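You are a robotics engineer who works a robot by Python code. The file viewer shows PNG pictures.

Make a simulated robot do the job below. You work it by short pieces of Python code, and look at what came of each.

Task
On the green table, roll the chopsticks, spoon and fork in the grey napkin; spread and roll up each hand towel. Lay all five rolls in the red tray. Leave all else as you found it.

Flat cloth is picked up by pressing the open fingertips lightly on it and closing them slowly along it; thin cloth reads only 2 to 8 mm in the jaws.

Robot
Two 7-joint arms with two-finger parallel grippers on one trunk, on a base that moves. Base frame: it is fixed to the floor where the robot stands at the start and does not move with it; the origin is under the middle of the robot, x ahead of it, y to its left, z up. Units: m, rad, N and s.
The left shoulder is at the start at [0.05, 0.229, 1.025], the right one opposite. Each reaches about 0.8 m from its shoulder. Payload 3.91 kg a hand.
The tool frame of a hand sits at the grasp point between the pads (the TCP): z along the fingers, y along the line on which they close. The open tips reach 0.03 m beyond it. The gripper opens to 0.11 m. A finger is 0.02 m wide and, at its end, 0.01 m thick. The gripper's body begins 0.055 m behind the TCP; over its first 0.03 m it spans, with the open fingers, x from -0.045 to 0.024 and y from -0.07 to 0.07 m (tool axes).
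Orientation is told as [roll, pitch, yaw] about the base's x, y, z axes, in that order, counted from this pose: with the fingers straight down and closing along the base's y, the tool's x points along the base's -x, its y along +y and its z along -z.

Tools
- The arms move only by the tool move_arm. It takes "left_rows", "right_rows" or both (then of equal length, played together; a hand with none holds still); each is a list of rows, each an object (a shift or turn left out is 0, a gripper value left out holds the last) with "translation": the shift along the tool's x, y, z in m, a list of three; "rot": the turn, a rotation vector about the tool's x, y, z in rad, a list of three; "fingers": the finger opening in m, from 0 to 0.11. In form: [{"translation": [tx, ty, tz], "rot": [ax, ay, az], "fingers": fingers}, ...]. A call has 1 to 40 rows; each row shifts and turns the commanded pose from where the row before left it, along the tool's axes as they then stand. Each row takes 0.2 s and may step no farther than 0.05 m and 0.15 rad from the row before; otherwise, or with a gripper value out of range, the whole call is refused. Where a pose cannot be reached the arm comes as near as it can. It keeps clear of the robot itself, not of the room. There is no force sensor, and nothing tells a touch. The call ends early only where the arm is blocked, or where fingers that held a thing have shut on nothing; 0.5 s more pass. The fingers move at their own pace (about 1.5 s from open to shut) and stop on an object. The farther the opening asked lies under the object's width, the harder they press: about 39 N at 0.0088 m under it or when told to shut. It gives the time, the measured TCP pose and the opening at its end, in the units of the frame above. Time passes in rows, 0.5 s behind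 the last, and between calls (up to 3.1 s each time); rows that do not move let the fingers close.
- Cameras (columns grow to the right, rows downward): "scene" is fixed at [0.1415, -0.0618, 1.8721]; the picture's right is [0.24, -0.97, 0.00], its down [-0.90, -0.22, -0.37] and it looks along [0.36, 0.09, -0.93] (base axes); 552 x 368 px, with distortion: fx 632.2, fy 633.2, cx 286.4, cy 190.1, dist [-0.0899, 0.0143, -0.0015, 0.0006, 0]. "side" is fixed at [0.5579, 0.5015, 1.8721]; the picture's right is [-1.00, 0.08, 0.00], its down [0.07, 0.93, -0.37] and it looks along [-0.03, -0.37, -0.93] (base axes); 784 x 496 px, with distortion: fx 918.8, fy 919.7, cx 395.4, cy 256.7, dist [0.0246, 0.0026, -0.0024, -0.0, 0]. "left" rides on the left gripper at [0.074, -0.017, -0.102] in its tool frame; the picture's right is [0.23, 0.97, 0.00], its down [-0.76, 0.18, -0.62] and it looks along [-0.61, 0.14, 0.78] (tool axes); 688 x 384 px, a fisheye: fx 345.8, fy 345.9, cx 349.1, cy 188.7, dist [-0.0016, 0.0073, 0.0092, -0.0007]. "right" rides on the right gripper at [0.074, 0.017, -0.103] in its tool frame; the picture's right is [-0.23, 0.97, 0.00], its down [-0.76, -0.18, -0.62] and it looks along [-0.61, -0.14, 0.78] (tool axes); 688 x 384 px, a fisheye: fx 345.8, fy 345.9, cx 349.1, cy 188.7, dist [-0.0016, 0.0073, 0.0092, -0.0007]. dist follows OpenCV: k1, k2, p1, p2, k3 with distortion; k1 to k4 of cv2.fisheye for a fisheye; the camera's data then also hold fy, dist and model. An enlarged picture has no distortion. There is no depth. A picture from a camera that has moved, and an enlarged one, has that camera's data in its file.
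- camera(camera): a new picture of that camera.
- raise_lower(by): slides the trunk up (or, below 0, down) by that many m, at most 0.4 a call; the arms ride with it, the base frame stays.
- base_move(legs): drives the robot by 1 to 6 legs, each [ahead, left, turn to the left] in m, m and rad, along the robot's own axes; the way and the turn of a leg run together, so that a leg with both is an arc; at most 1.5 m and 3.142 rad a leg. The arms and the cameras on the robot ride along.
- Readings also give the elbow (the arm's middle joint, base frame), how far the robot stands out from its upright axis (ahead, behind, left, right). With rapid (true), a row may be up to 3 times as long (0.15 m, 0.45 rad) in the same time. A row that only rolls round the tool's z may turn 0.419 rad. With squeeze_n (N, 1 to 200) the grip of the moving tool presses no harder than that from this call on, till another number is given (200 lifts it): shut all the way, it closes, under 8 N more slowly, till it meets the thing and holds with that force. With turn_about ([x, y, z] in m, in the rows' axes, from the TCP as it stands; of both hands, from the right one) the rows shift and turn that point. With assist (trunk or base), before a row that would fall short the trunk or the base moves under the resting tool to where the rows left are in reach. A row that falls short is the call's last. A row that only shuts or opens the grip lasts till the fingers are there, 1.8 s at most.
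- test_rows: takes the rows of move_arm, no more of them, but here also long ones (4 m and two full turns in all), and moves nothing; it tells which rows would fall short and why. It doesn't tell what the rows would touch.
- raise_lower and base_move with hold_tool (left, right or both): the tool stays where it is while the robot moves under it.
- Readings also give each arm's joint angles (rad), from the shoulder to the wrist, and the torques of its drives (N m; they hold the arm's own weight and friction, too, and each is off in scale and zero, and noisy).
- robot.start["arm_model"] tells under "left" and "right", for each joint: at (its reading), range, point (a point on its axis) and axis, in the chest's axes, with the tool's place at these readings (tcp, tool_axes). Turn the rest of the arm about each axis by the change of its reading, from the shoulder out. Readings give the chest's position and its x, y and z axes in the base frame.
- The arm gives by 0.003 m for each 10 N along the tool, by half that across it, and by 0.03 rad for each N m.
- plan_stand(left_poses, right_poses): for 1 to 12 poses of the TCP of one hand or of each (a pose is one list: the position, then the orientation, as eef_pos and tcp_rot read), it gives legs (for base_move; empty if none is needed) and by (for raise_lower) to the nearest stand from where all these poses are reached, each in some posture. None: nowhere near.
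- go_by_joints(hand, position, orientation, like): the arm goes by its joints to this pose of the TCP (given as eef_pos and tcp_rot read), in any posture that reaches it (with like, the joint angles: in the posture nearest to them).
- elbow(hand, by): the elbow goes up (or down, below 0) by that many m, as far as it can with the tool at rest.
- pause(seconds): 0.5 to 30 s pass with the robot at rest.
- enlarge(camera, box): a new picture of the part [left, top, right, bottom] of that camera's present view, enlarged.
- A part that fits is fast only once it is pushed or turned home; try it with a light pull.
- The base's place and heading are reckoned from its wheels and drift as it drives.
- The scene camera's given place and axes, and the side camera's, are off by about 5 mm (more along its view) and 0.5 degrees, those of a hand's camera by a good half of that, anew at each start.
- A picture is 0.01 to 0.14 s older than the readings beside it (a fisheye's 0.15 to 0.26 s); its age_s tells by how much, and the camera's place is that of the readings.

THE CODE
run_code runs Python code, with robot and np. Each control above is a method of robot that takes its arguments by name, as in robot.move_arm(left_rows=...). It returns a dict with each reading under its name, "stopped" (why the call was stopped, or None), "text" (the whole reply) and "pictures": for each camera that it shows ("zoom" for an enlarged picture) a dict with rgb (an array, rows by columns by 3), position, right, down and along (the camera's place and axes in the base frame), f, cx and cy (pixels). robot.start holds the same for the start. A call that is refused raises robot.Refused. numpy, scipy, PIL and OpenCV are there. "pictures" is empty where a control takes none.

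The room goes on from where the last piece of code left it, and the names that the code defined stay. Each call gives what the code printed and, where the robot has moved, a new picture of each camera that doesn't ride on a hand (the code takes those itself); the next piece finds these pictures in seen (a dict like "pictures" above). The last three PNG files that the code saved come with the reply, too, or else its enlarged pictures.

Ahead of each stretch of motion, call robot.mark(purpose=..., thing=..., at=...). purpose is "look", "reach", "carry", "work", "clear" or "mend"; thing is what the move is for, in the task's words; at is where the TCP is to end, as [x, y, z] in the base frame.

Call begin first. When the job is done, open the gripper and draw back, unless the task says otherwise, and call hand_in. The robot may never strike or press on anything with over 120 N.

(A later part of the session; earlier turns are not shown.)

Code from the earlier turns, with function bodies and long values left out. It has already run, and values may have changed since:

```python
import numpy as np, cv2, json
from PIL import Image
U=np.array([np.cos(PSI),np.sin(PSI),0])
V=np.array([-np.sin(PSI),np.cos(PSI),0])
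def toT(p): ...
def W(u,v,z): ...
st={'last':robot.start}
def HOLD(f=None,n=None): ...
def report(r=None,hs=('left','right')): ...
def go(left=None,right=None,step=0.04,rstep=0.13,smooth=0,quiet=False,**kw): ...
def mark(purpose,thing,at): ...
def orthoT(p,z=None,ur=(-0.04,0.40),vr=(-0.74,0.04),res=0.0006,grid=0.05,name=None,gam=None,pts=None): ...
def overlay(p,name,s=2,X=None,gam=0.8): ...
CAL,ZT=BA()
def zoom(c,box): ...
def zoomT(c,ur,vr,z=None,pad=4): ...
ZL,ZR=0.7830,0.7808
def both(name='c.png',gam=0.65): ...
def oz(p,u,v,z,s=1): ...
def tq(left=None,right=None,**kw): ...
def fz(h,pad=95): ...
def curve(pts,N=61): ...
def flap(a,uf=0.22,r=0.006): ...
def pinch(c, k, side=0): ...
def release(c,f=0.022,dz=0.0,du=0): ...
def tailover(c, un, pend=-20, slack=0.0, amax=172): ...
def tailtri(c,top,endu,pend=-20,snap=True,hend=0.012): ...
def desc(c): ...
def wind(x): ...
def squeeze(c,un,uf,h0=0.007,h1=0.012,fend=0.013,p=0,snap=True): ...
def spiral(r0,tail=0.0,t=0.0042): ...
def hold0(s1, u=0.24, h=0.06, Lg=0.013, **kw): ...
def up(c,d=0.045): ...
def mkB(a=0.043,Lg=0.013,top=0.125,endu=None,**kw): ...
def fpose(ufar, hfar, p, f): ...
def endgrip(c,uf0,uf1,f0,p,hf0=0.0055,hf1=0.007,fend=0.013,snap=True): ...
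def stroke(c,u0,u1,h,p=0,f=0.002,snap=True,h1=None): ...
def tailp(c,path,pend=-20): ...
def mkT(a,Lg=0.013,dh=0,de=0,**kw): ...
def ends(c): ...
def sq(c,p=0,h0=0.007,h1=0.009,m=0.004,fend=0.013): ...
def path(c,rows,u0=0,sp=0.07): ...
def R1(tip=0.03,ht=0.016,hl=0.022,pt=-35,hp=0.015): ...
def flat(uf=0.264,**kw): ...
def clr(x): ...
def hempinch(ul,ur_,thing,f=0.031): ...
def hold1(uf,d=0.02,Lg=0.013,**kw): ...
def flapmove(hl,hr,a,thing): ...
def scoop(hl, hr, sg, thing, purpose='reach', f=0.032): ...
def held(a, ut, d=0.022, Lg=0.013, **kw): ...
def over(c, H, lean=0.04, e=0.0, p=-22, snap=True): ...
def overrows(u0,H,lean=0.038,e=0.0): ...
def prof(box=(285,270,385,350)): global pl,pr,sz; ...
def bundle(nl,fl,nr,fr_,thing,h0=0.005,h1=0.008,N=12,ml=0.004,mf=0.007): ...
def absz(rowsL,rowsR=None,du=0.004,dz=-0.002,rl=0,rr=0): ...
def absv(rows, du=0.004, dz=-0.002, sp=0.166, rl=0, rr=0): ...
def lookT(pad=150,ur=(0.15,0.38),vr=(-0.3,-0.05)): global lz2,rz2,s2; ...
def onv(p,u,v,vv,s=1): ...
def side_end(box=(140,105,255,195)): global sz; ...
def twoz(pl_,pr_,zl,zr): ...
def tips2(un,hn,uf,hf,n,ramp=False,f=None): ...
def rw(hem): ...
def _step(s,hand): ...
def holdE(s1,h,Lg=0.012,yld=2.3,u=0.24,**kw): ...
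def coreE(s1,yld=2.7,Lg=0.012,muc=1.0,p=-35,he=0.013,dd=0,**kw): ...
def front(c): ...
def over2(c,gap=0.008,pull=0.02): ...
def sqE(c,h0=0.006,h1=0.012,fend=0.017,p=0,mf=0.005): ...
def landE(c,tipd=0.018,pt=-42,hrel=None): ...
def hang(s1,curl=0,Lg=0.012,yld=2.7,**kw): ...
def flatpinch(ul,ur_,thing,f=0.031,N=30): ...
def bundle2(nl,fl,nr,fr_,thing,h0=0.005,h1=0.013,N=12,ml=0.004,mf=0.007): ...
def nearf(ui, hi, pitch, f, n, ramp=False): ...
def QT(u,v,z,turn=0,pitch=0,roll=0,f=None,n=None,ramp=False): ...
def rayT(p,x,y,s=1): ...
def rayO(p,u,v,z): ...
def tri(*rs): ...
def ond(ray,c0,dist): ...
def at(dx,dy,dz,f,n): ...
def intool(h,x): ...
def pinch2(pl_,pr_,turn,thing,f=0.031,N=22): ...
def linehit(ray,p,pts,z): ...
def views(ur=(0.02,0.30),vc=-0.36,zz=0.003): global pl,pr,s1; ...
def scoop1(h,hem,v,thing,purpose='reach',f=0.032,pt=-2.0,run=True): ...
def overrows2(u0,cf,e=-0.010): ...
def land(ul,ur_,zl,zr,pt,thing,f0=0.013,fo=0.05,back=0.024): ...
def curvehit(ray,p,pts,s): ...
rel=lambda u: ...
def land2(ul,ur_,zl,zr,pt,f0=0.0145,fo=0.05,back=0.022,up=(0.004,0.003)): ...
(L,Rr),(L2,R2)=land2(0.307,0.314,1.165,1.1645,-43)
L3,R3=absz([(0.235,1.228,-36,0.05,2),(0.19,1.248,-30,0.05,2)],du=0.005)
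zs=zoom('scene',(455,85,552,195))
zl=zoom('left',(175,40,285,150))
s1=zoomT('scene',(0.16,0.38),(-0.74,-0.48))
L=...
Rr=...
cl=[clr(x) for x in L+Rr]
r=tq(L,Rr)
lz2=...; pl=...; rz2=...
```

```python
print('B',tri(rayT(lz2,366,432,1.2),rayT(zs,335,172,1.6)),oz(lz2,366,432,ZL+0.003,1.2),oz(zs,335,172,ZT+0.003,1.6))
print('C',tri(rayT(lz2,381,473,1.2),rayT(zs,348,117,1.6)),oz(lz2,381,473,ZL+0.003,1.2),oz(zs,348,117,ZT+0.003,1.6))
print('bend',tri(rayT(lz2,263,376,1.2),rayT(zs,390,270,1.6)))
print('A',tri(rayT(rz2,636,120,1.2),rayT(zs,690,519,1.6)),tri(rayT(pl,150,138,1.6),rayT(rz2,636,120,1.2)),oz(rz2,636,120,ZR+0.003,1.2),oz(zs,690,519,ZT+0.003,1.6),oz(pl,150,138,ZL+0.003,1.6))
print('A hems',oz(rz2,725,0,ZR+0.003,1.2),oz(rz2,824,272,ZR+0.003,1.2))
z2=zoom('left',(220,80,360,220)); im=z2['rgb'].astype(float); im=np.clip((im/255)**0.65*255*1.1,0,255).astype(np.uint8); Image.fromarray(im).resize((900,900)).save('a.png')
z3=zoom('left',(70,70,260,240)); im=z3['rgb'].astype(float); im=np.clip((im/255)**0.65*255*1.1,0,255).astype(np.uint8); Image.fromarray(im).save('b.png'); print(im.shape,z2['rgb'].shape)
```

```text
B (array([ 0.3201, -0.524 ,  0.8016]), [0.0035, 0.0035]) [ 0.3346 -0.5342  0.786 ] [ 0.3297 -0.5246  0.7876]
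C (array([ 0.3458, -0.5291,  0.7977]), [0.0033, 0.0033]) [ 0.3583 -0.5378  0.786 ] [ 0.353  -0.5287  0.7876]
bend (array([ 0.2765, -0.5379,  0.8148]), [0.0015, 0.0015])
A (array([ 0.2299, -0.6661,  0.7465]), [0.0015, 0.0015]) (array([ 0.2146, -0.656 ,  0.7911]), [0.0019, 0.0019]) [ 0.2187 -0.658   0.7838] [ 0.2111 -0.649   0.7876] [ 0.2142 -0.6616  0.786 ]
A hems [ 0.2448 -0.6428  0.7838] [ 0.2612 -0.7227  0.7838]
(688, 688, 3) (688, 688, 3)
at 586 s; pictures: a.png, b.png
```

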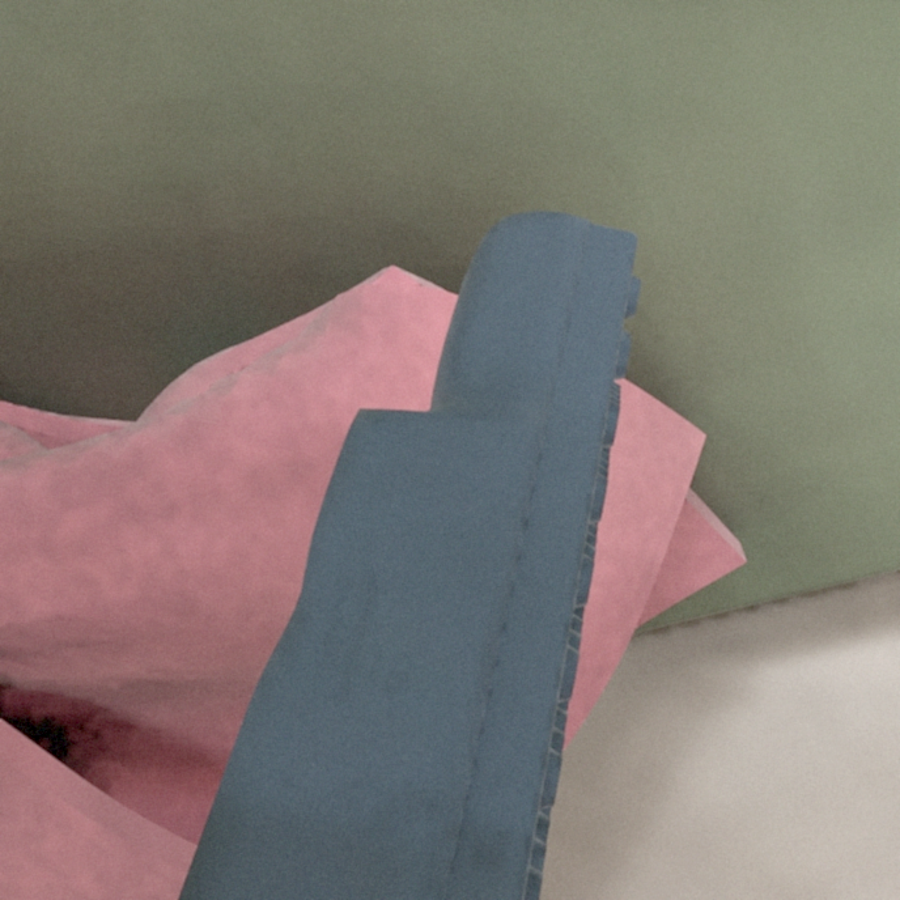

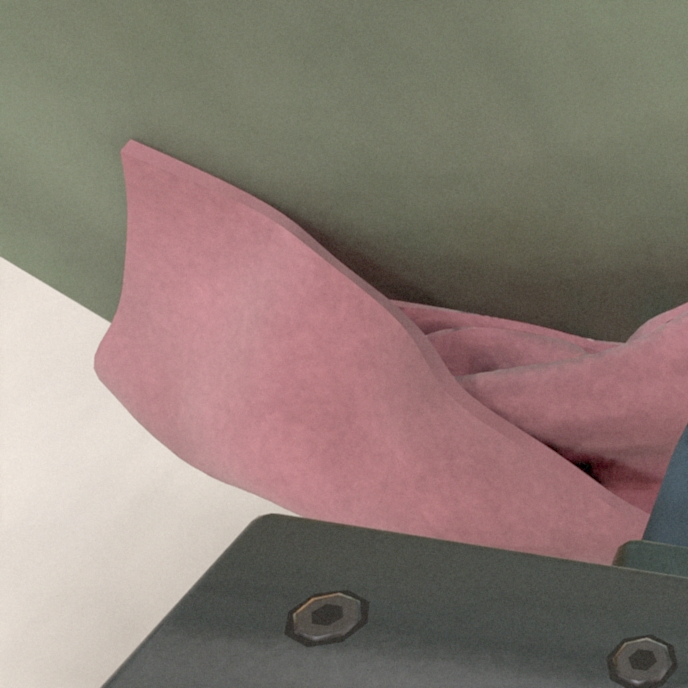

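```python
L=[QT(0.298,-0.500,0.832,74,-13,-14,0.030,2),QT(0.315,-0.507,0.812,84,-10,-22,0.030,2)]
Rr=[QT(0.195,-0.668,0.828,-13,-4,0,0.030,2),QT(0.228,-0.660,0.808,-13,-2,0,0.030,2)]
cl=[clr(x) for x in L+Rr]; print(cl); r=tq(L,Rr)
if 'every row' in r['text'] and min(cl)>0.008:
    mark('reach','pink hand towel',L[-1]); go(L,Rr,quiet=True,squeeze_n=200); report()
    rz2=fz('right',130); lz3=fz('left',130); overlay(rz2,'b.png',1.2); overlay(lz3,'c.png',1.2)
    im=np.asarray(Image.open('c.png')).astype(float); Image.fromarray(np.clip((im/255)**0.7*255*1.05,0,255).astype(np.uint8)).save('c.png')
```

```text
[0.035, 0.062, 0.028, 0.047]
5 every row is in reach
left tip [ 0.3139 -0.5073  0.8116] err mm [-0.9 -0.3 -0.4] rot err [-0.     0.004 -0.003] open 0.0295 q [1.62, -0.08, -1.76, 0.67, 1.95, -1.11, 0.54] tq [18.42, 0.77, 4.18, -1.17, 0.01, 0.4, 0.01] elb [ 0.0447 -0.2382  1.0338]
right tip [ 0.2289 -0.6596  0.8089] err mm [0.9 0.4 0.9] rot err [ 0.001 -0.001  0.001] open 0.0296 q [1.83, 0.7, -1.96, 1.46, -1.36, 1.35, -0.64] tq [13.81, -0.82, 5.88, -1.1, -0.05, -0.04, -0.22] elb [-0.0176 -0.8361  1.082 ]
t 587.5 stopped None chest z 1.0241
at 587 s; pictures: scene, side, b.png, c.png
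```

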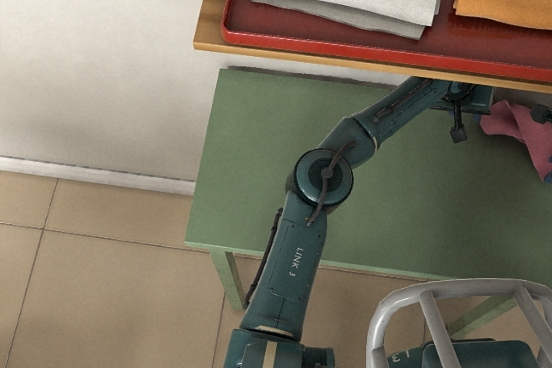

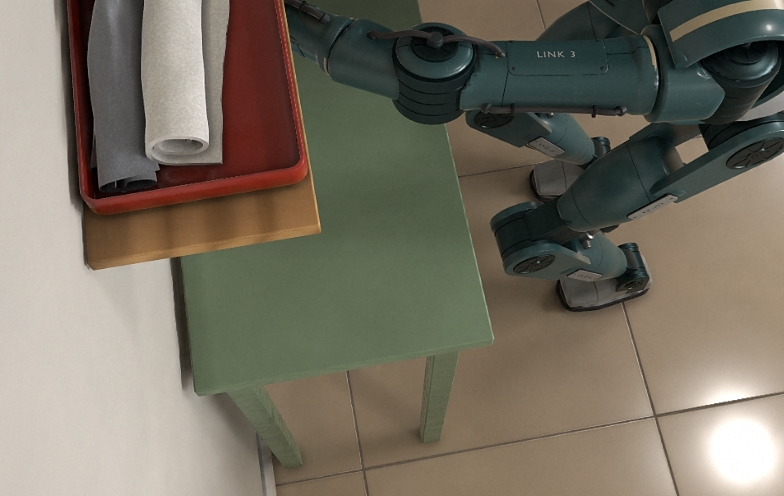

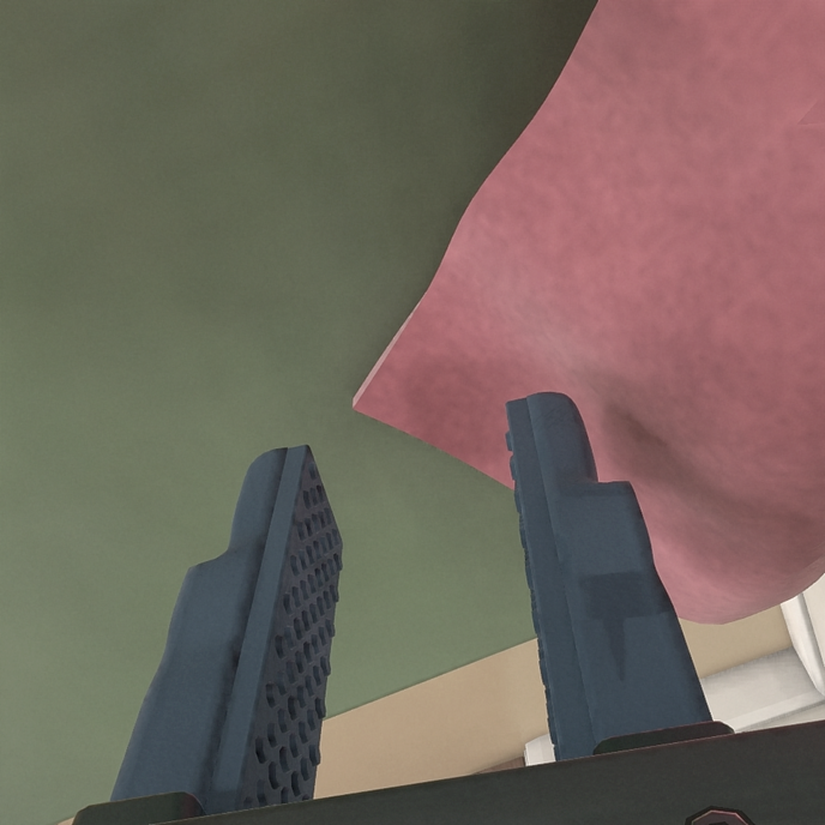

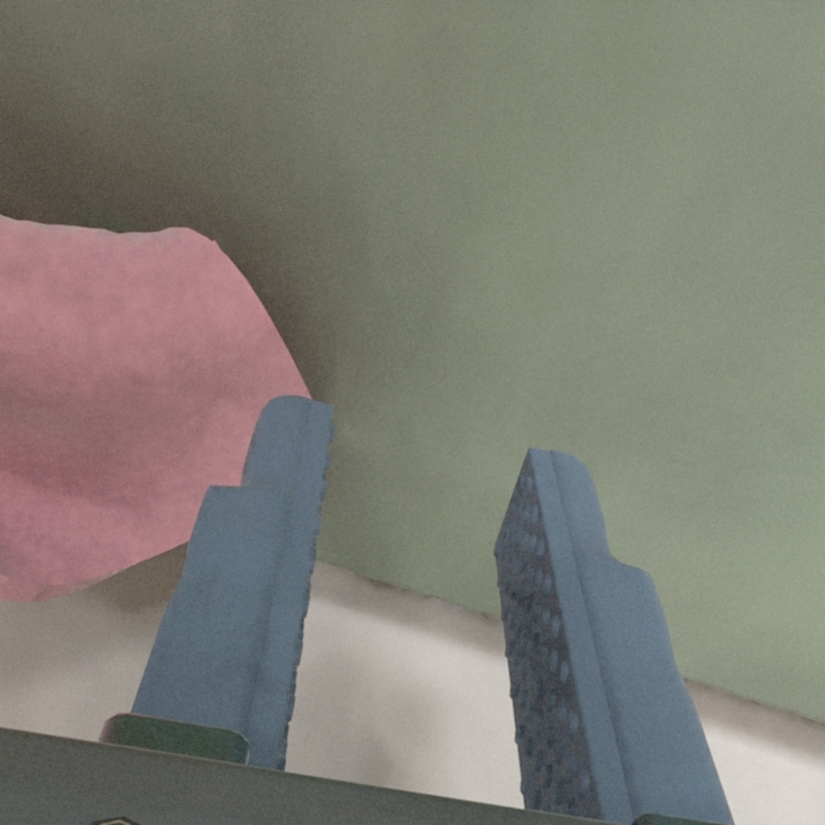

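```python
print('bend',tri(rayT(lz3,215,241,1.2),rayT(lz2,263,376,1.2)))
for px in [(322,420),(326,435),(328,450),(322,470)]:
    print(px,tri(rayT(lz3,*px,1.2),rayT(lz2,366,432,1.2)))
o,d=rayT(zs,335,172,1.6); o=np.array(o)+np.array([0.004,-0.008,-0.001]); print('scene corr',tri((o,d),rayT(lz2,366,432,1.2)))
o,d=rayT(zs,390,270,1.6); o=np.array(o)+np.array([0.004,-0.008,-0.001]); print('scene corr bend',tri((o,d),rayT(lz2,263,376,1.2)))
print('A',oz(rz2,353,406,ZR+0.003,1.2),oz(rz2,430,290,ZR+0.003,1.2),oz(rz2,512,490,ZR+0.003,1.2))
```

```text
bend (array([ 0.2954, -0.5537,  0.7901]), [0.0008, 0.0008])
(322, 420) (array([ 0.3071, -0.5223,  0.8134]), [0.0004, 0.0004])
(326, 435) (array([ 0.3215, -0.5287,  0.7993]), [0.0005, 0.0005])
(328, 450) (array([ 0.3393, -0.5368,  0.782 ]), [0.0008, 0.0008])
(322, 470) (array([ 0.3621, -0.5475,  0.7613]), [0.0024, 0.0024])
scene corr (array([ 0.3325, -0.5327,  0.7883]), [0.0006, 0.0006])
scene corr bend (array([ 0.2936, -0.5516,  0.792 ]), [0.0004, 0.0004])
A [ 0.2194 -0.6551  0.7838] [ 0.2411 -0.6425  0.7838] [ 0.2385 -0.6846  0.7838]
at 587 s; pictures: none, as the robot has not moved
```

```python
cor=np.array([0.004,-0.008,-0.001])
def zsr(x,y):
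    o,d=rayT(zs,x,y,1.6); return (np.array(o)+cor,d)
def match(raysA,ptsB,fB,N=60):
    out=[]
    P=np.array(ptsB,float); t=np.linspace(0,len(P)-1,N*len(P)); X=np.interp(t,range(len(P)),P[:,0]); Y=np.interp(t,range(len(P)),P[:,1])
    rb=[fB(x,y) for x,y in zip(X,Y)]
    for ra in raysA:
        best=min(((tri(ra,b),i) for i,b in enumerate(rb)),key=lambda z:z[0][1][0]); out.append((best[0][0].tolist(),best[0][1][0],round(X[best[1]]),round(Y[best[1]])))
    return out
hemS=[(335,172),(358,152),(385,132),(410,113),(440,97),(465,84),(482,82)]
for o in match([rayT(lz3,x,y,1.2) for x,y in [(188,542),(150,560),(110,578),(60,595),(20,601)]],hemS,zsr): print('lz3',o)
for o in match([rayT(lz2,x,y,1.2) for x,y in [(358,460),(347,492),(335,515),(324,532)]],hemS,zsr): print('lz2',o)
hemF=[(335,172),(338,195),(347,220),(362,250),(378,266),(392,271)]
for o in match([rayT(lz3,x,y,1.2) for x,y in [(312,397),(295,362),(275,325),(250,287),(215,241)]],hemF,zsr): print('front',o)
z4=zoom('left',(100,40,330,270)); im=z4['rgb'].astype(float); Image.fromarray(np.clip((im/255)**0.7*255*1.1,0,255).astype(np.uint8)).resize((900,900)).save('a.png')
z5=zoom('right',(330,0,560,200)); overlay(z5,'b.png',1.2)
```

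```text
lz3 ([0.3487, -0.5543, 0.811], 0.0, 418, 109)
lz3 ([0.349, -0.5583, 0.8184], 0.0, 436, 99)
lz3 ([0.3489, -0.5622, 0.8259], 0.0, 453, 90)
lz3 ([0.3471, -0.5665, 0.8348], 0.0, 474, 83)
lz3 ([0.3423, -0.5671, 0.8427], 0.0007, 482, 82)
lz2 ([0.3384, -0.5387, 0.7947], 0.0, 359, 151)
lz2 ([0.3365, -0.5414, 0.8097], 0.0, 379, 136)
lz2 ([0.3429, -0.5487, 0.8134], 0.0, 403, 118)
lz2 ([0.3465, -0.5545, 0.817], 0.0, 423, 106)
front ([0.3136, -0.5311, 0.8006], 0.0, 341, 202)
front ([0.3057, -0.5327, 0.8034], 0.0, 347, 219)
front ([0.2987, -0.5351, 0.8049], 0.0, 355, 235)
front ([0.2911, -0.5369, 0.8086], 0.0, 362, 250)
front ([0.2874, -0.5448, 0.8049], 0.0, 382, 267)
at 587 s; pictures: a.png, b.png
```

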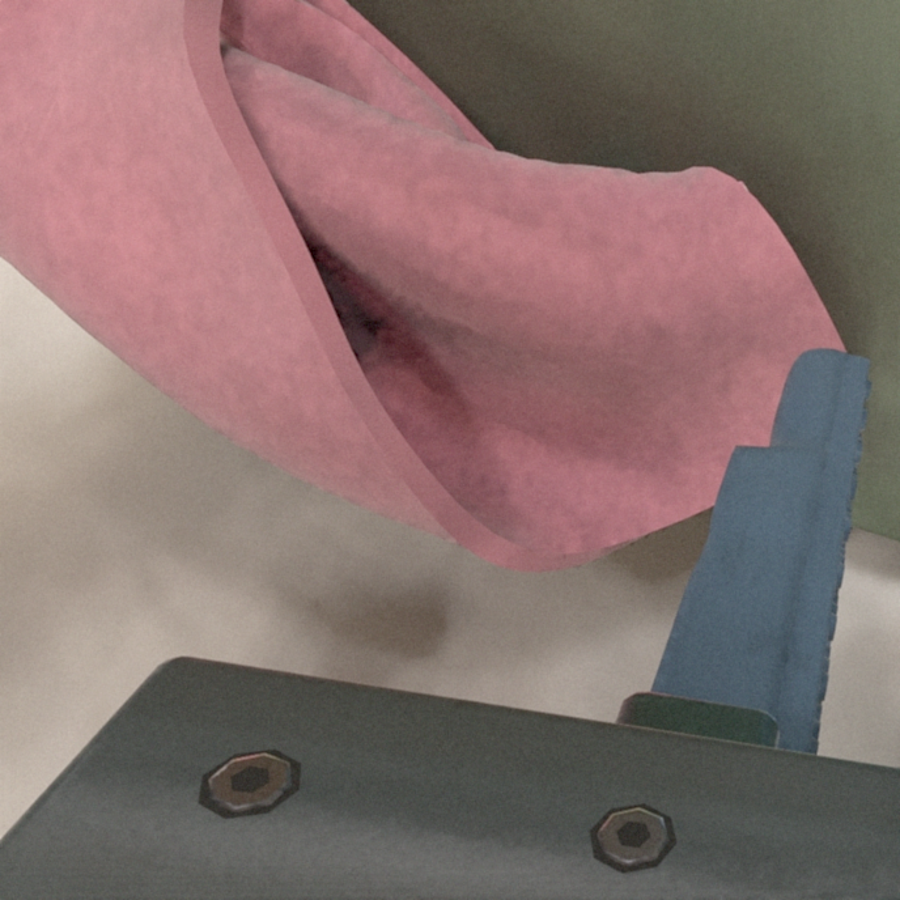

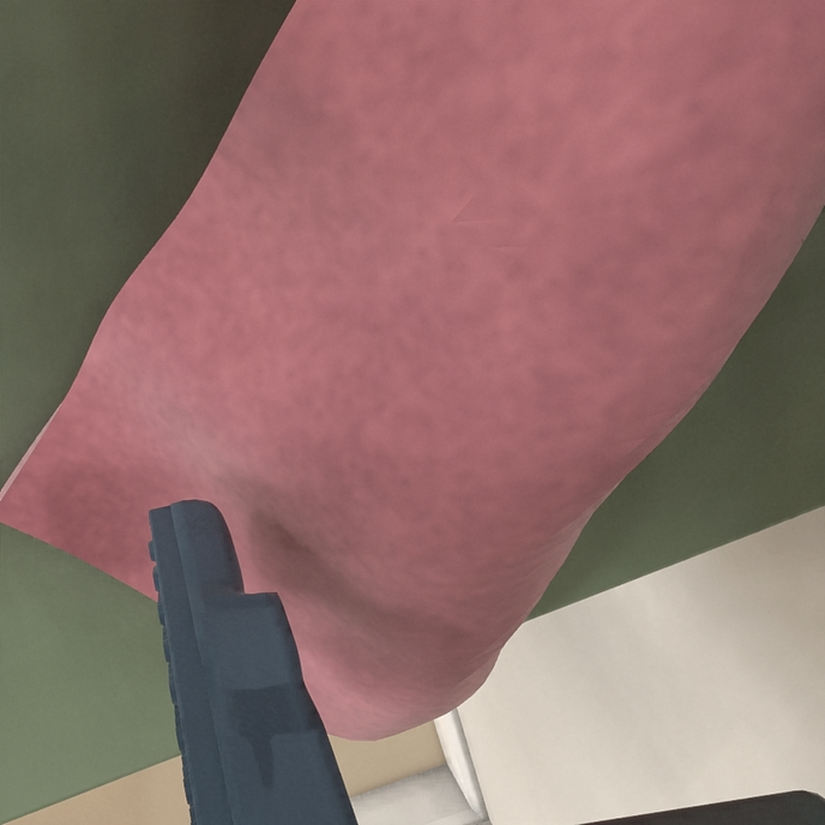

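```python
def lf(u,v,h,f,n,a=38,turn=88,pt=-5,ramp=False,fcmd=None):
    ar=np.radians(a); return QT(u,v-f/2*np.cos(ar),ZL+h+f/2*np.sin(ar),turn,pt,-a,f if fcmd is None else fcmd,n,ramp)
L=[lf(0.315,-0.503,0.013,0.038,2,a=34,pt=-7),lf(0.316,-0.522,0.0085,0.038,2),lf(0.316,-0.5415,0.0082,0.038,2)]
cA=np.array([0.2311,-0.6579]); bA=np.array([0.972,-0.233])
Rr=[QT(*cA,ZR+0.018,-13,-2,0,0.030,2),QT(*cA,ZR+0.008,-13,-2,0,0.030,2),QT(*cA,ZR+0.0008,-13,-2,0,0.030,2)]
cl=[clr(x) for x in L+Rr]; print(cl); r=tq(L,Rr)
def gam(nm,g=0.7):
    im=np.asarray(Image.open(nm)).astype(float); Image.fromarray(np.clip((im/255)**g*255*1.05,0,255).astype(np.uint8)).save(nm)
if 'every row' in r['text'] and min(cl)>0.008:
    mark('reach','pink hand towel',L[-1]); go(L,Rr,quiet=True,squeeze_n=200); report()
    rz2=fz('right',130); lz4=fz('left',130); overlay(rz2,'b.png',1.2); overlay(lz4,'c.png',1.2); gam('c.png')
    s2=zoom('scene',(440,80,552,195)); overlay(s2,'a.png',1.4)
```

```text
[0.087, 0.099, 0.099, 0.056, 0.066, 0.074]
6 every row is in reach
left tip [ 0.3154 -0.5564  0.8031] err mm [-0.8  0.1  0.2] rot err [-0.001 -0.004  0.003] open 0.0384 q [1.48, -0.22, -1.56, 0.34, 2.08, -1.11, 0.34] tq [17.77, -0.41, 2.97, 0.62, 0.36, 0.35, 0.05] elb [ 0.0345 -0.2796  0.998 ]
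right tip [ 0.2324 -0.6571  0.7838] err mm [1.2 0.8 2.2] rot err [ 0.001 -0.004  0.001] open 0.0296 q [1.78, 0.68, -1.97, 1.44, -1.39, 1.3, -0.63] tq [13.22, -0.04, 5.25, -0.44, -0.07, -0.15, -0.23] elb [-0.0119 -0.8315  1.0701]
t 589.1 stopped None chest z 1.0241
at 589 s; pictures: scene, side, b.png, c.png, a.png
```

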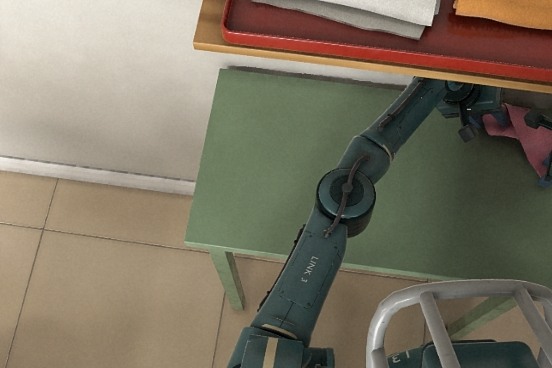

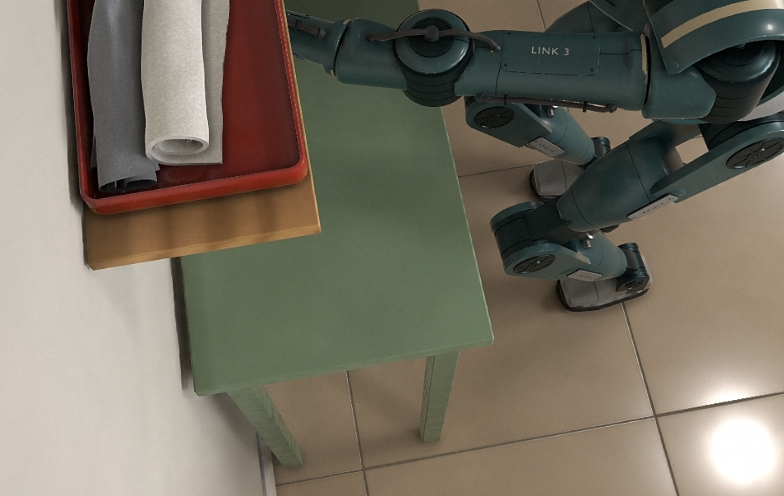

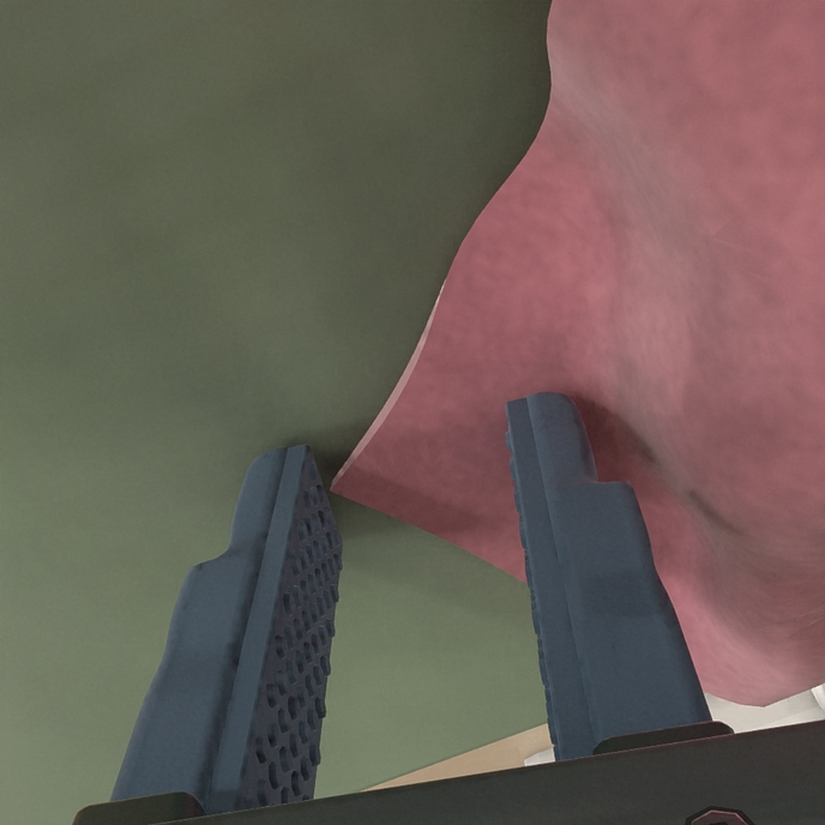

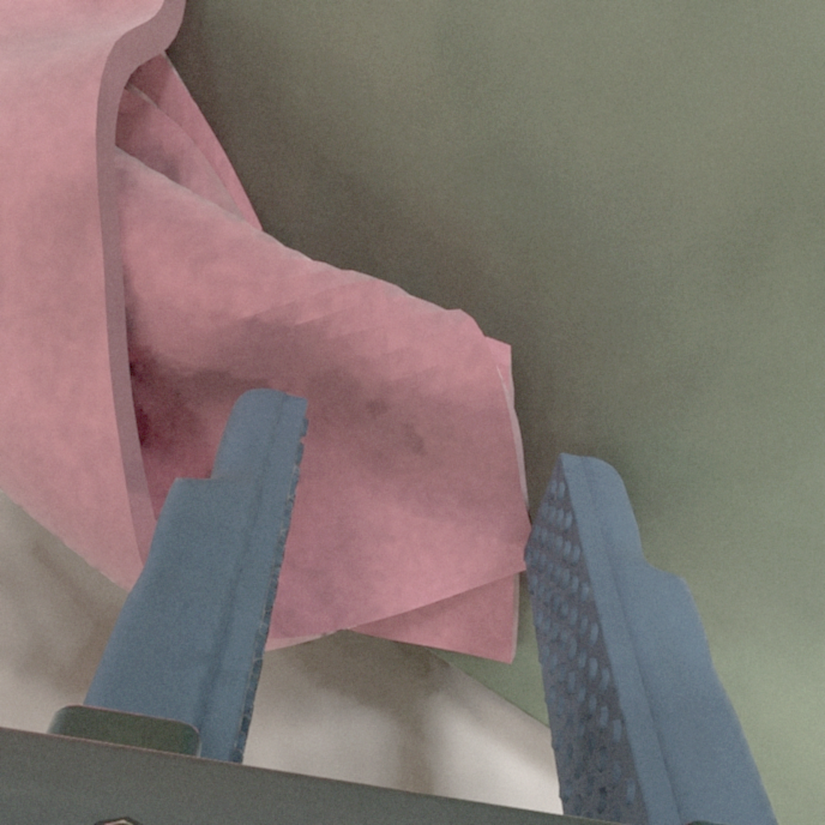

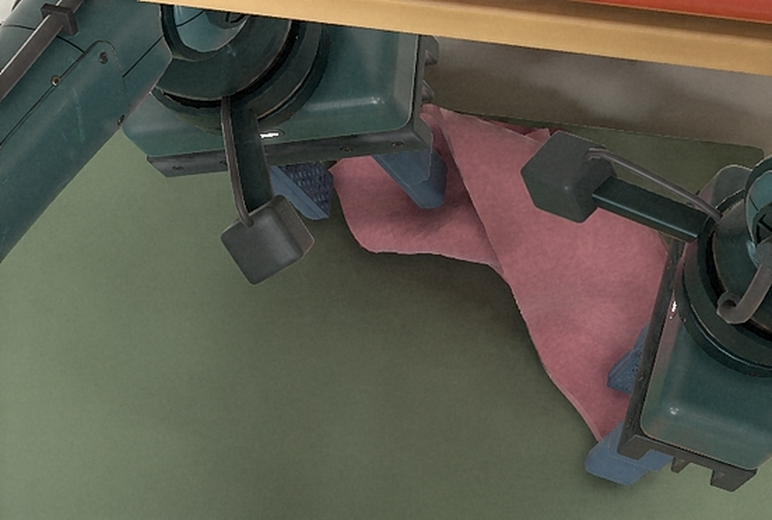

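```python
def s2r(x,y,cor=cor):
    o,d=rayT(s2,x,y,1.4); return (np.array(o)+cor,d)
print('fing near tip corner',tri(rayT(lz4,560,454,1.2),s2r(328,217)), 'upper',tri(rayT(lz4,307,398,1.2),s2r(422,208)))
hemF=[(331,166),(334,190),(340,212),(350,235),(366,251),(385,252)]
for o in match([rayT(lz4,x,y,1.2) for x,y in [(527,565),(527,520),(521,470),(514,420),(500,370),(480,335),(458,310)]],hemF,s2r): print('front',o)
print('C',oz(lz4,513,662,ZL+0.003,1.2),oz(lz4,518,580,ZL+0.003,1.2),'X',oz(lz4,511,346,ZL+0.003,1.2))
print('B on heights',[oz(lz4,527,567,ZL+h,1.2) for h in (0.003,0.006,0.010,0.015)])
print('hem mid',[oz(lz4,521,470,ZL+h,1.2) for h in (0.003,0.006,0.010,0.015,0.02)])
```

```text
fing near tip corner (array([ 0.305 , -0.5369,  0.7951]), [0.0002, 0.0002]) upper (array([ 0.3035, -0.5698,  0.8152]), [0.0001, 0.0001])
front ([0.3298, -0.5389, 0.7913], 0.0, 332, 171)
front ([0.3177, -0.5388, 0.7962], 0.0, 334, 191)
front ([0.3069, -0.5399, 0.8004], 0.0, 339, 209)
front ([0.2989, -0.5422, 0.802], 0.0, 345, 225)
front ([0.2917, -0.5451, 0.8039], 0.0, 353, 238)
front ([0.2871, -0.5481, 0.806], 0.0, 362, 247)
front ([0.2815, -0.5476, 0.8132], 0.0, 366, 251)
C [ 0.3571 -0.5385  0.786 ] [ 0.3384 -0.5421  0.786 ] X [ 0.2974 -0.5541  0.786 ]
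B on heights [array([ 0.3347, -0.5411,  0.786 ]), array([ 0.3322, -0.5398,  0.789 ]), array([ 0.3288, -0.538 ,  0.793 ]), array([ 0.3245, -0.5358,  0.798 ])]
hem mid [array([ 0.317, -0.547,  0.786]), array([ 0.3149, -0.5456,  0.789 ]), array([ 0.3121, -0.5436,  0.793 ]), array([ 0.3086, -0.5411,  0.798 ]), array([ 0.3051, -0.5387,  0.803 ])]
at 589 s; pictures: none, as the robot has not moved
```

```python
Rr=[QT(*(cA+0.005*bA),ZR+0.0008,-13,-2,0,0.013,3,True)]
mark('reach','pink hand towel',Rr[-1]); go(None,Rr,quiet=True)
go(None,[QT(*(cA+0.008*bA),ZR+0.0012,-13,-1,0,0.0,1),HOLD(0.0,1)],squeeze_n=25)
rz2=fz('right',130); overlay(rz2,'b.png',1.2)
if st['last']['right_opening']>0.0012:
    L=[lf(0.316,-0.5395,0.0075,0.034,2,a=30,pt=-4),lf(0.316,-0.538,0.0035,0.028,3,a=14,pt=-4,ramp=True)]
    Rr=[QT(0.237,-0.661,ZR+0.008,-4,-3,0,None,2),QT(0.235,-0.663,ZR+0.014,8,-5,2,None,3)]
    cl=[clr(x) for x in L+Rr]; print(cl); r=tq(L,Rr)
    if 'every row' in r['text'] and min(cl)>0.008:
        mark('reach','pink hand towel',L[-1]); go(L,Rr,quiet=True); report()
        lz5=fz('left',130); overlay(lz5,'c.png',1.2); gam('c.png')
        s2=zoom('scene',(440,80,552,195)); overlay(s2,'a.png',1.4)
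```

```text
right tip [ 0.2397 -0.659   0.7841] err mm [0.7 0.5 2.1] rot err [ 0.008 -0.003  0.001] open 0.0027 q [1.77, 0.66, -1.96, 1.38, -1.37, 1.32, -0.68] tq [12.55, -0.63, 4.76, -0.86, -0.14, 0.0, -0.22] elb [-0.0073 -0.8259  1.067 ]
t 590.6 stopped None chest z 1.0241
[0.086, 0.072, 0.067, 0.061]
5 left hand would fall short: row 2, 3, 4, 5 (row 2: the arm is stretched; short by 0.002 m and 0.052 rad; no clear posture reaches the last pose from here; it does with the base 0.1 m ahead and 0.0 to the left; it does with the tool turned by [0.017, -0.506, 0.122] rad about the base axes; with assist the robot looks for a place
at 591 s; pictures: scene, side, b.png
```

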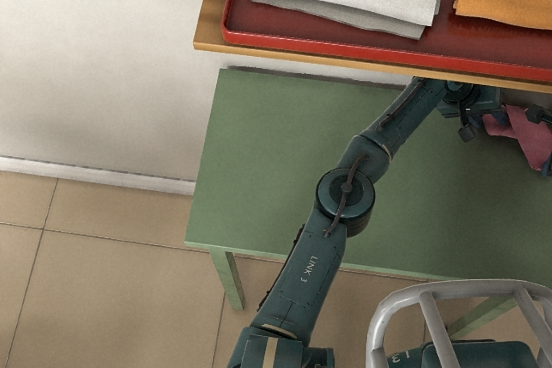

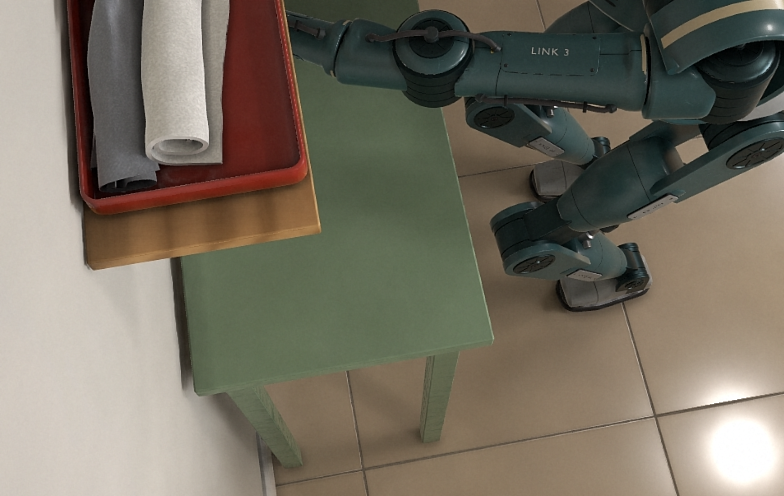

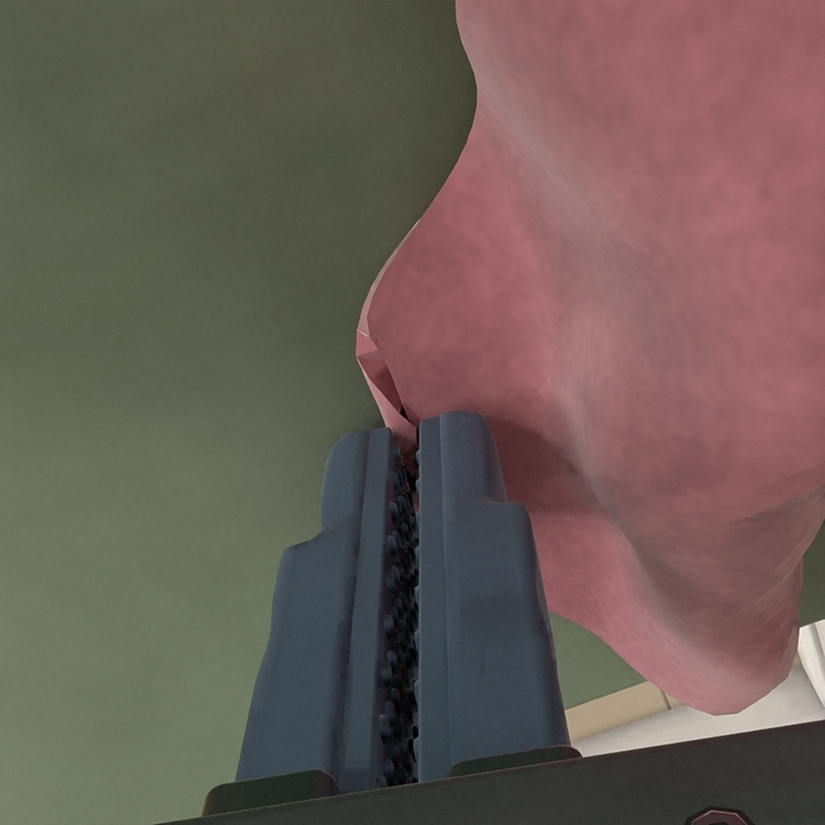

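```python
L=[lf(0.308,-0.5425,0.0082,0.039,2,a=37,pt=-7),lf(0.3065,-0.5505,0.0076,0.036,2,a=36,pt=-8)]
cl=[clr(x) for x in L]; print(cl); r=tq(L,None)
if 'every row' in r['text'] and min(cl)>0.008:
    mark('reach','pink hand towel',L[-1]); go(L,None,quiet=True); report(hs=('left',))
    lz5=fz('left',130); overlay(lz5,'c.png',1.2); gam('c.png')
    s2=zoom('scene',(440,80,552,195)); overlay(s2,'a.png',1.4)
```

```text
[0.098, 0.098]
4 every row is in reach
left tip [ 0.3067 -0.565   0.8016] err mm [0.2 0.1 0.4] rot err [-0.003  0.001 -0.001] open 0.0353 q [1.51, -0.15, -1.66, 0.56, 2.08, -1.0, 0.46] tq [17.43, -0.5, 4.42, -0.56, 0.36, 0.3, -0.04] elb [ 0.0407 -0.2581  1.0051]
t 591.8 stopped None chest z 1.0245
at 592 s; pictures: scene, side, c.png, a.png
```

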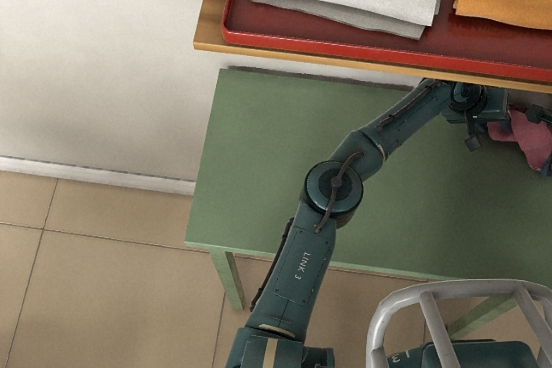

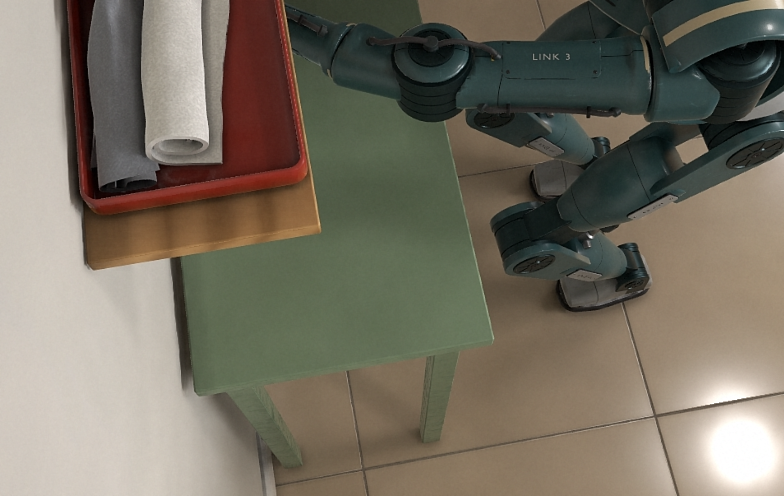

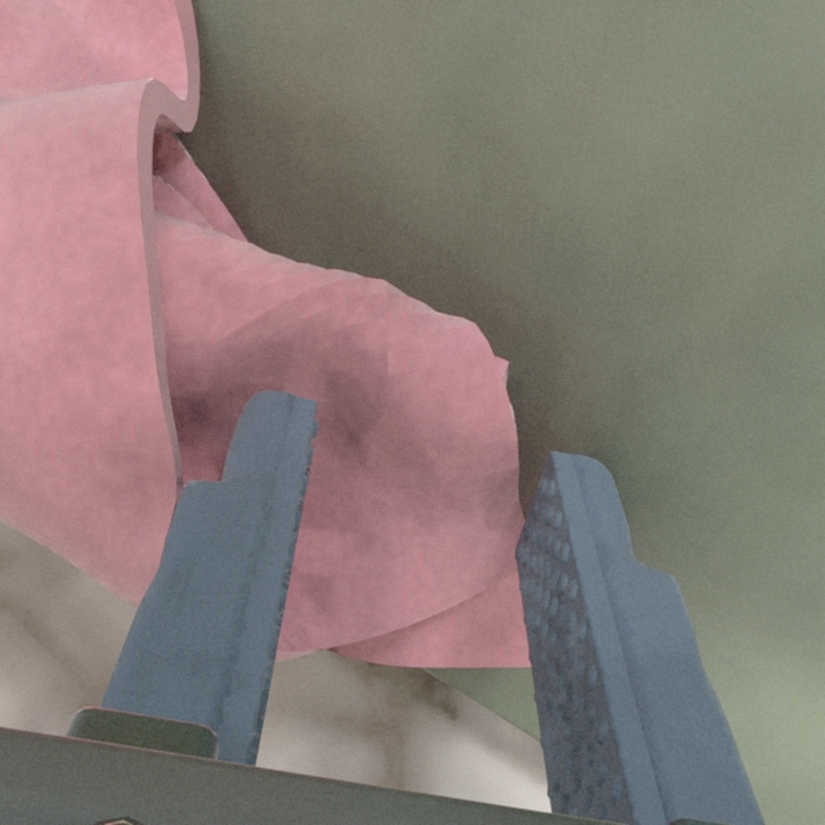

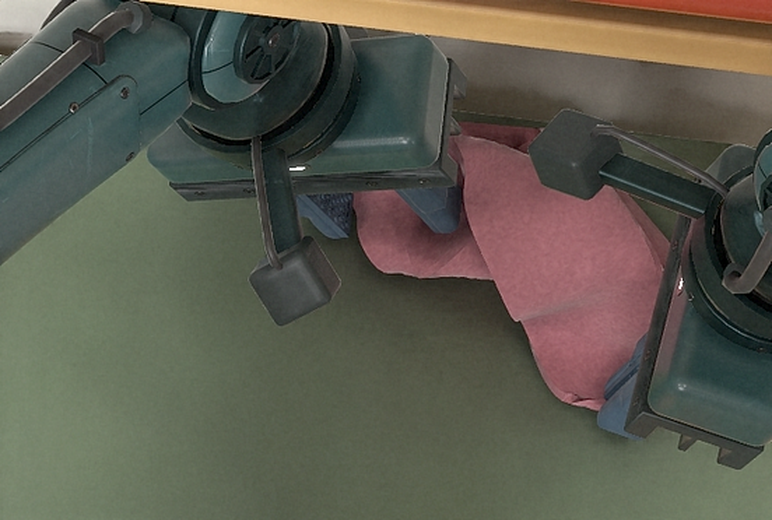

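```python
print('fing near tip corner',tri(rayT(lz5,552,452,1.2),s2r(346,237)))
hemF=[(355,195),(355,215),(357,235),(367,258),(383,272),(400,275)]
for o in match([rayT(lz5,x,y,1.2) for x,y in [(523,520),(519,485),(518,450),(513,410),(505,378),(495,355),(475,322)]],hemF,s2r): print('front',o)
z4=zoom('left',(300,90,420,210)); im=z4['rgb'].astype(float); Image.fromarray(np.clip((im/255)**0.7*255*1.1,0,255).astype(np.uint8)).resize((900,900)).save('a.png')
z6=zoom('scene',(480,100,530,145)); overlay(z6,'b.png',1.2); gam('b.png')
```

```text
fing near tip corner (array([ 0.295 , -0.5446,  0.7971]), [0.001, 0.001])
front ([0.31, -0.5481, 0.7948], 0.0, 355, 211)
front ([0.2979, -0.5465, 0.8028], 0.0, 356, 227)
front ([0.2918, -0.5475, 0.8038], 0.0, 359, 239)
front ([0.2868, -0.55, 0.8028], 0.0, 364, 251)
front ([0.2837, -0.5528, 0.8016], 0.0, 370, 260)
front ([0.2827, -0.5564, 0.7989], 0.0, 377, 267)
front ([0.2897, -0.5707, 0.7813], 0.0, 398, 275)
at 592 s; pictures: a.png, b.png
```

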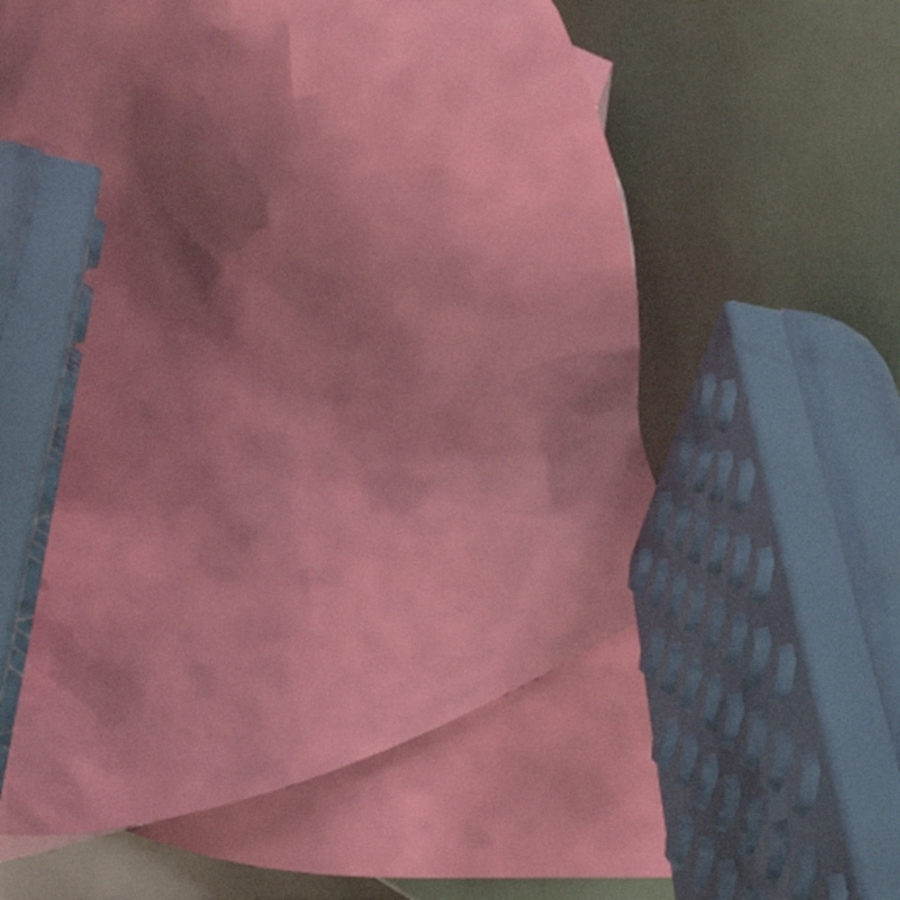

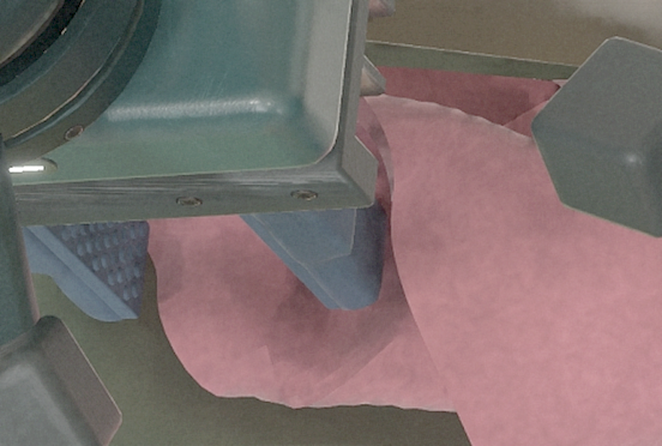

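```python
for u,v,a,pt in [(0.30,-0.547,12,-20),(0.29,-0.543,12,-14),(0.28,-0.54,12,-10),(0.27,-0.54,10,-8),(0.27,-0.53,8,-6),(0.26,-0.53,6,-4)]:
    L=[lf(u,v,0.003,0.03,5,a=a,pt=pt)]
    Rr=[QT(u-0.115,-0.675,ZR+0.02,5,-6,3,None,5)]
    print(u,v,a,pt,end=' : '); r=tq(L,Rr)
```

```text
0.3 -0.547 12 -20 : 5 every row is in reach
0.29 -0.543 12 -14 : 5 every row is in reach
0.28 -0.54 12 -10 : 5 every row is in reach
0.27 -0.54 10 -8 : 5 every row is in reach
0.27 -0.53 8 -6 : 5 every row is in reach
0.26 -0.53 6 -4 : 5 every row is in reach
at 592 s; pictures: scene, side
```

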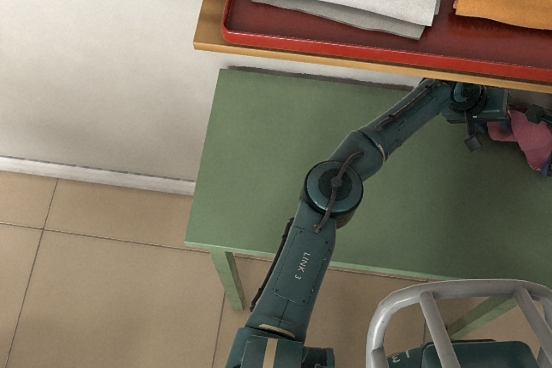

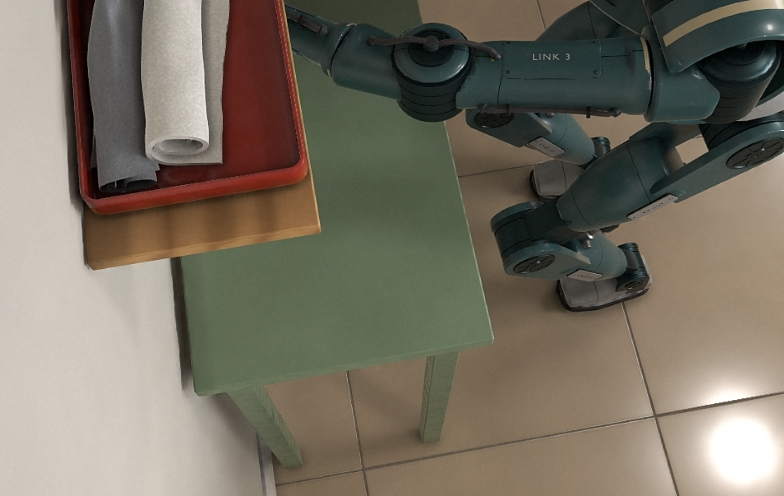

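```python
def uf(un,v,h,f,n,a,pt,turn=89,ramp=False,fcmd=None):
    """pose from the near inner corner of the inner (right) finger of the left hand"""
    x=QT(0,0,0,turn,pt,-a,f if fcmd is None else fcmd,n,ramp); Rm=x['R']
    tip=W(un,v,ZL+h)+Rm[:,1]*f/2-Rm[:,0]*0.01
    x['p']=tip-0.03*Rm[:,2]; return x
x=uf(0.2966,-0.5795,0.028,0.036,1,36,-8); print(toT(x['p']+0.03*x['R'][:,2]), x['R'][:,1]@V, x['R'][:,0]@U)
L=[uf(0.297,-0.579,0.023,0.039,2,26,-13),uf(0.297,-0.578,0.014,0.040,2,15,-19),uf(0.297,-0.577,0.0062,0.040,2,6,-24)]
Rr=[QT(0.232,-0.668,ZR+0.010,-8,-3,14,None,2),QT(0.226,-0.674,ZR+0.016,-2,-5,24,None,2),QT(0.224,-0.676,ZR+0.018,0,-6,28,None,2)]
cl=[clr(x) for x in L+Rr]; print(cl); r=tq(L,Rr)
if 'every row' in r['text'] and min(cl)>0.008:
    mark('reach','pink hand towel',L[-1]); go(L,Rr,quiet=True); report()
    lz5=fz('left',130); overlay(lz5,'c.png',1.2); gam('c.png')
    s2=zoom('scene',(440,80,552,195)); overlay(s2,'a.png',1.4)
```

```text
[ 0.3083 -0.5651  0.8021] 0.8088937771681424 -0.9886895712725443
[0.082, 0.079, 0.084, 0.071, 0.078, 0.083]
6 every row is in reach
left tip [ 0.3075 -0.5583  0.7946] err mm [ 0.  -1.   2.9] rot err [-0.003 -0.009  0.001] open 0.0395 q [1.69, -0.33, -2.06, 0.67, 1.75, -1.02, 1.0] tq [13.5, 1.77, 2.44, -1.76, -0.12, -0.35, -0.08] elb [ 0.0245 -0.3118  1.05  ]
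right tip [ 0.2246 -0.6758  0.7995] err mm [0.4 0.2 0.8] rot err [-0.001 -0.003 -0.002] open 0.0025 q [1.63, 0.97, -1.75, 1.45, -1.1, 1.15, -1.24] tq [13.46, 0.07, 6.13, 0.05, 0.3, -0.29, -0.2] elb [-0.0693 -0.8975  1.0311]
t 593.7 stopped None chest z 1.0243
at 594 s; pictures: scene, side, c.png, a.png
```

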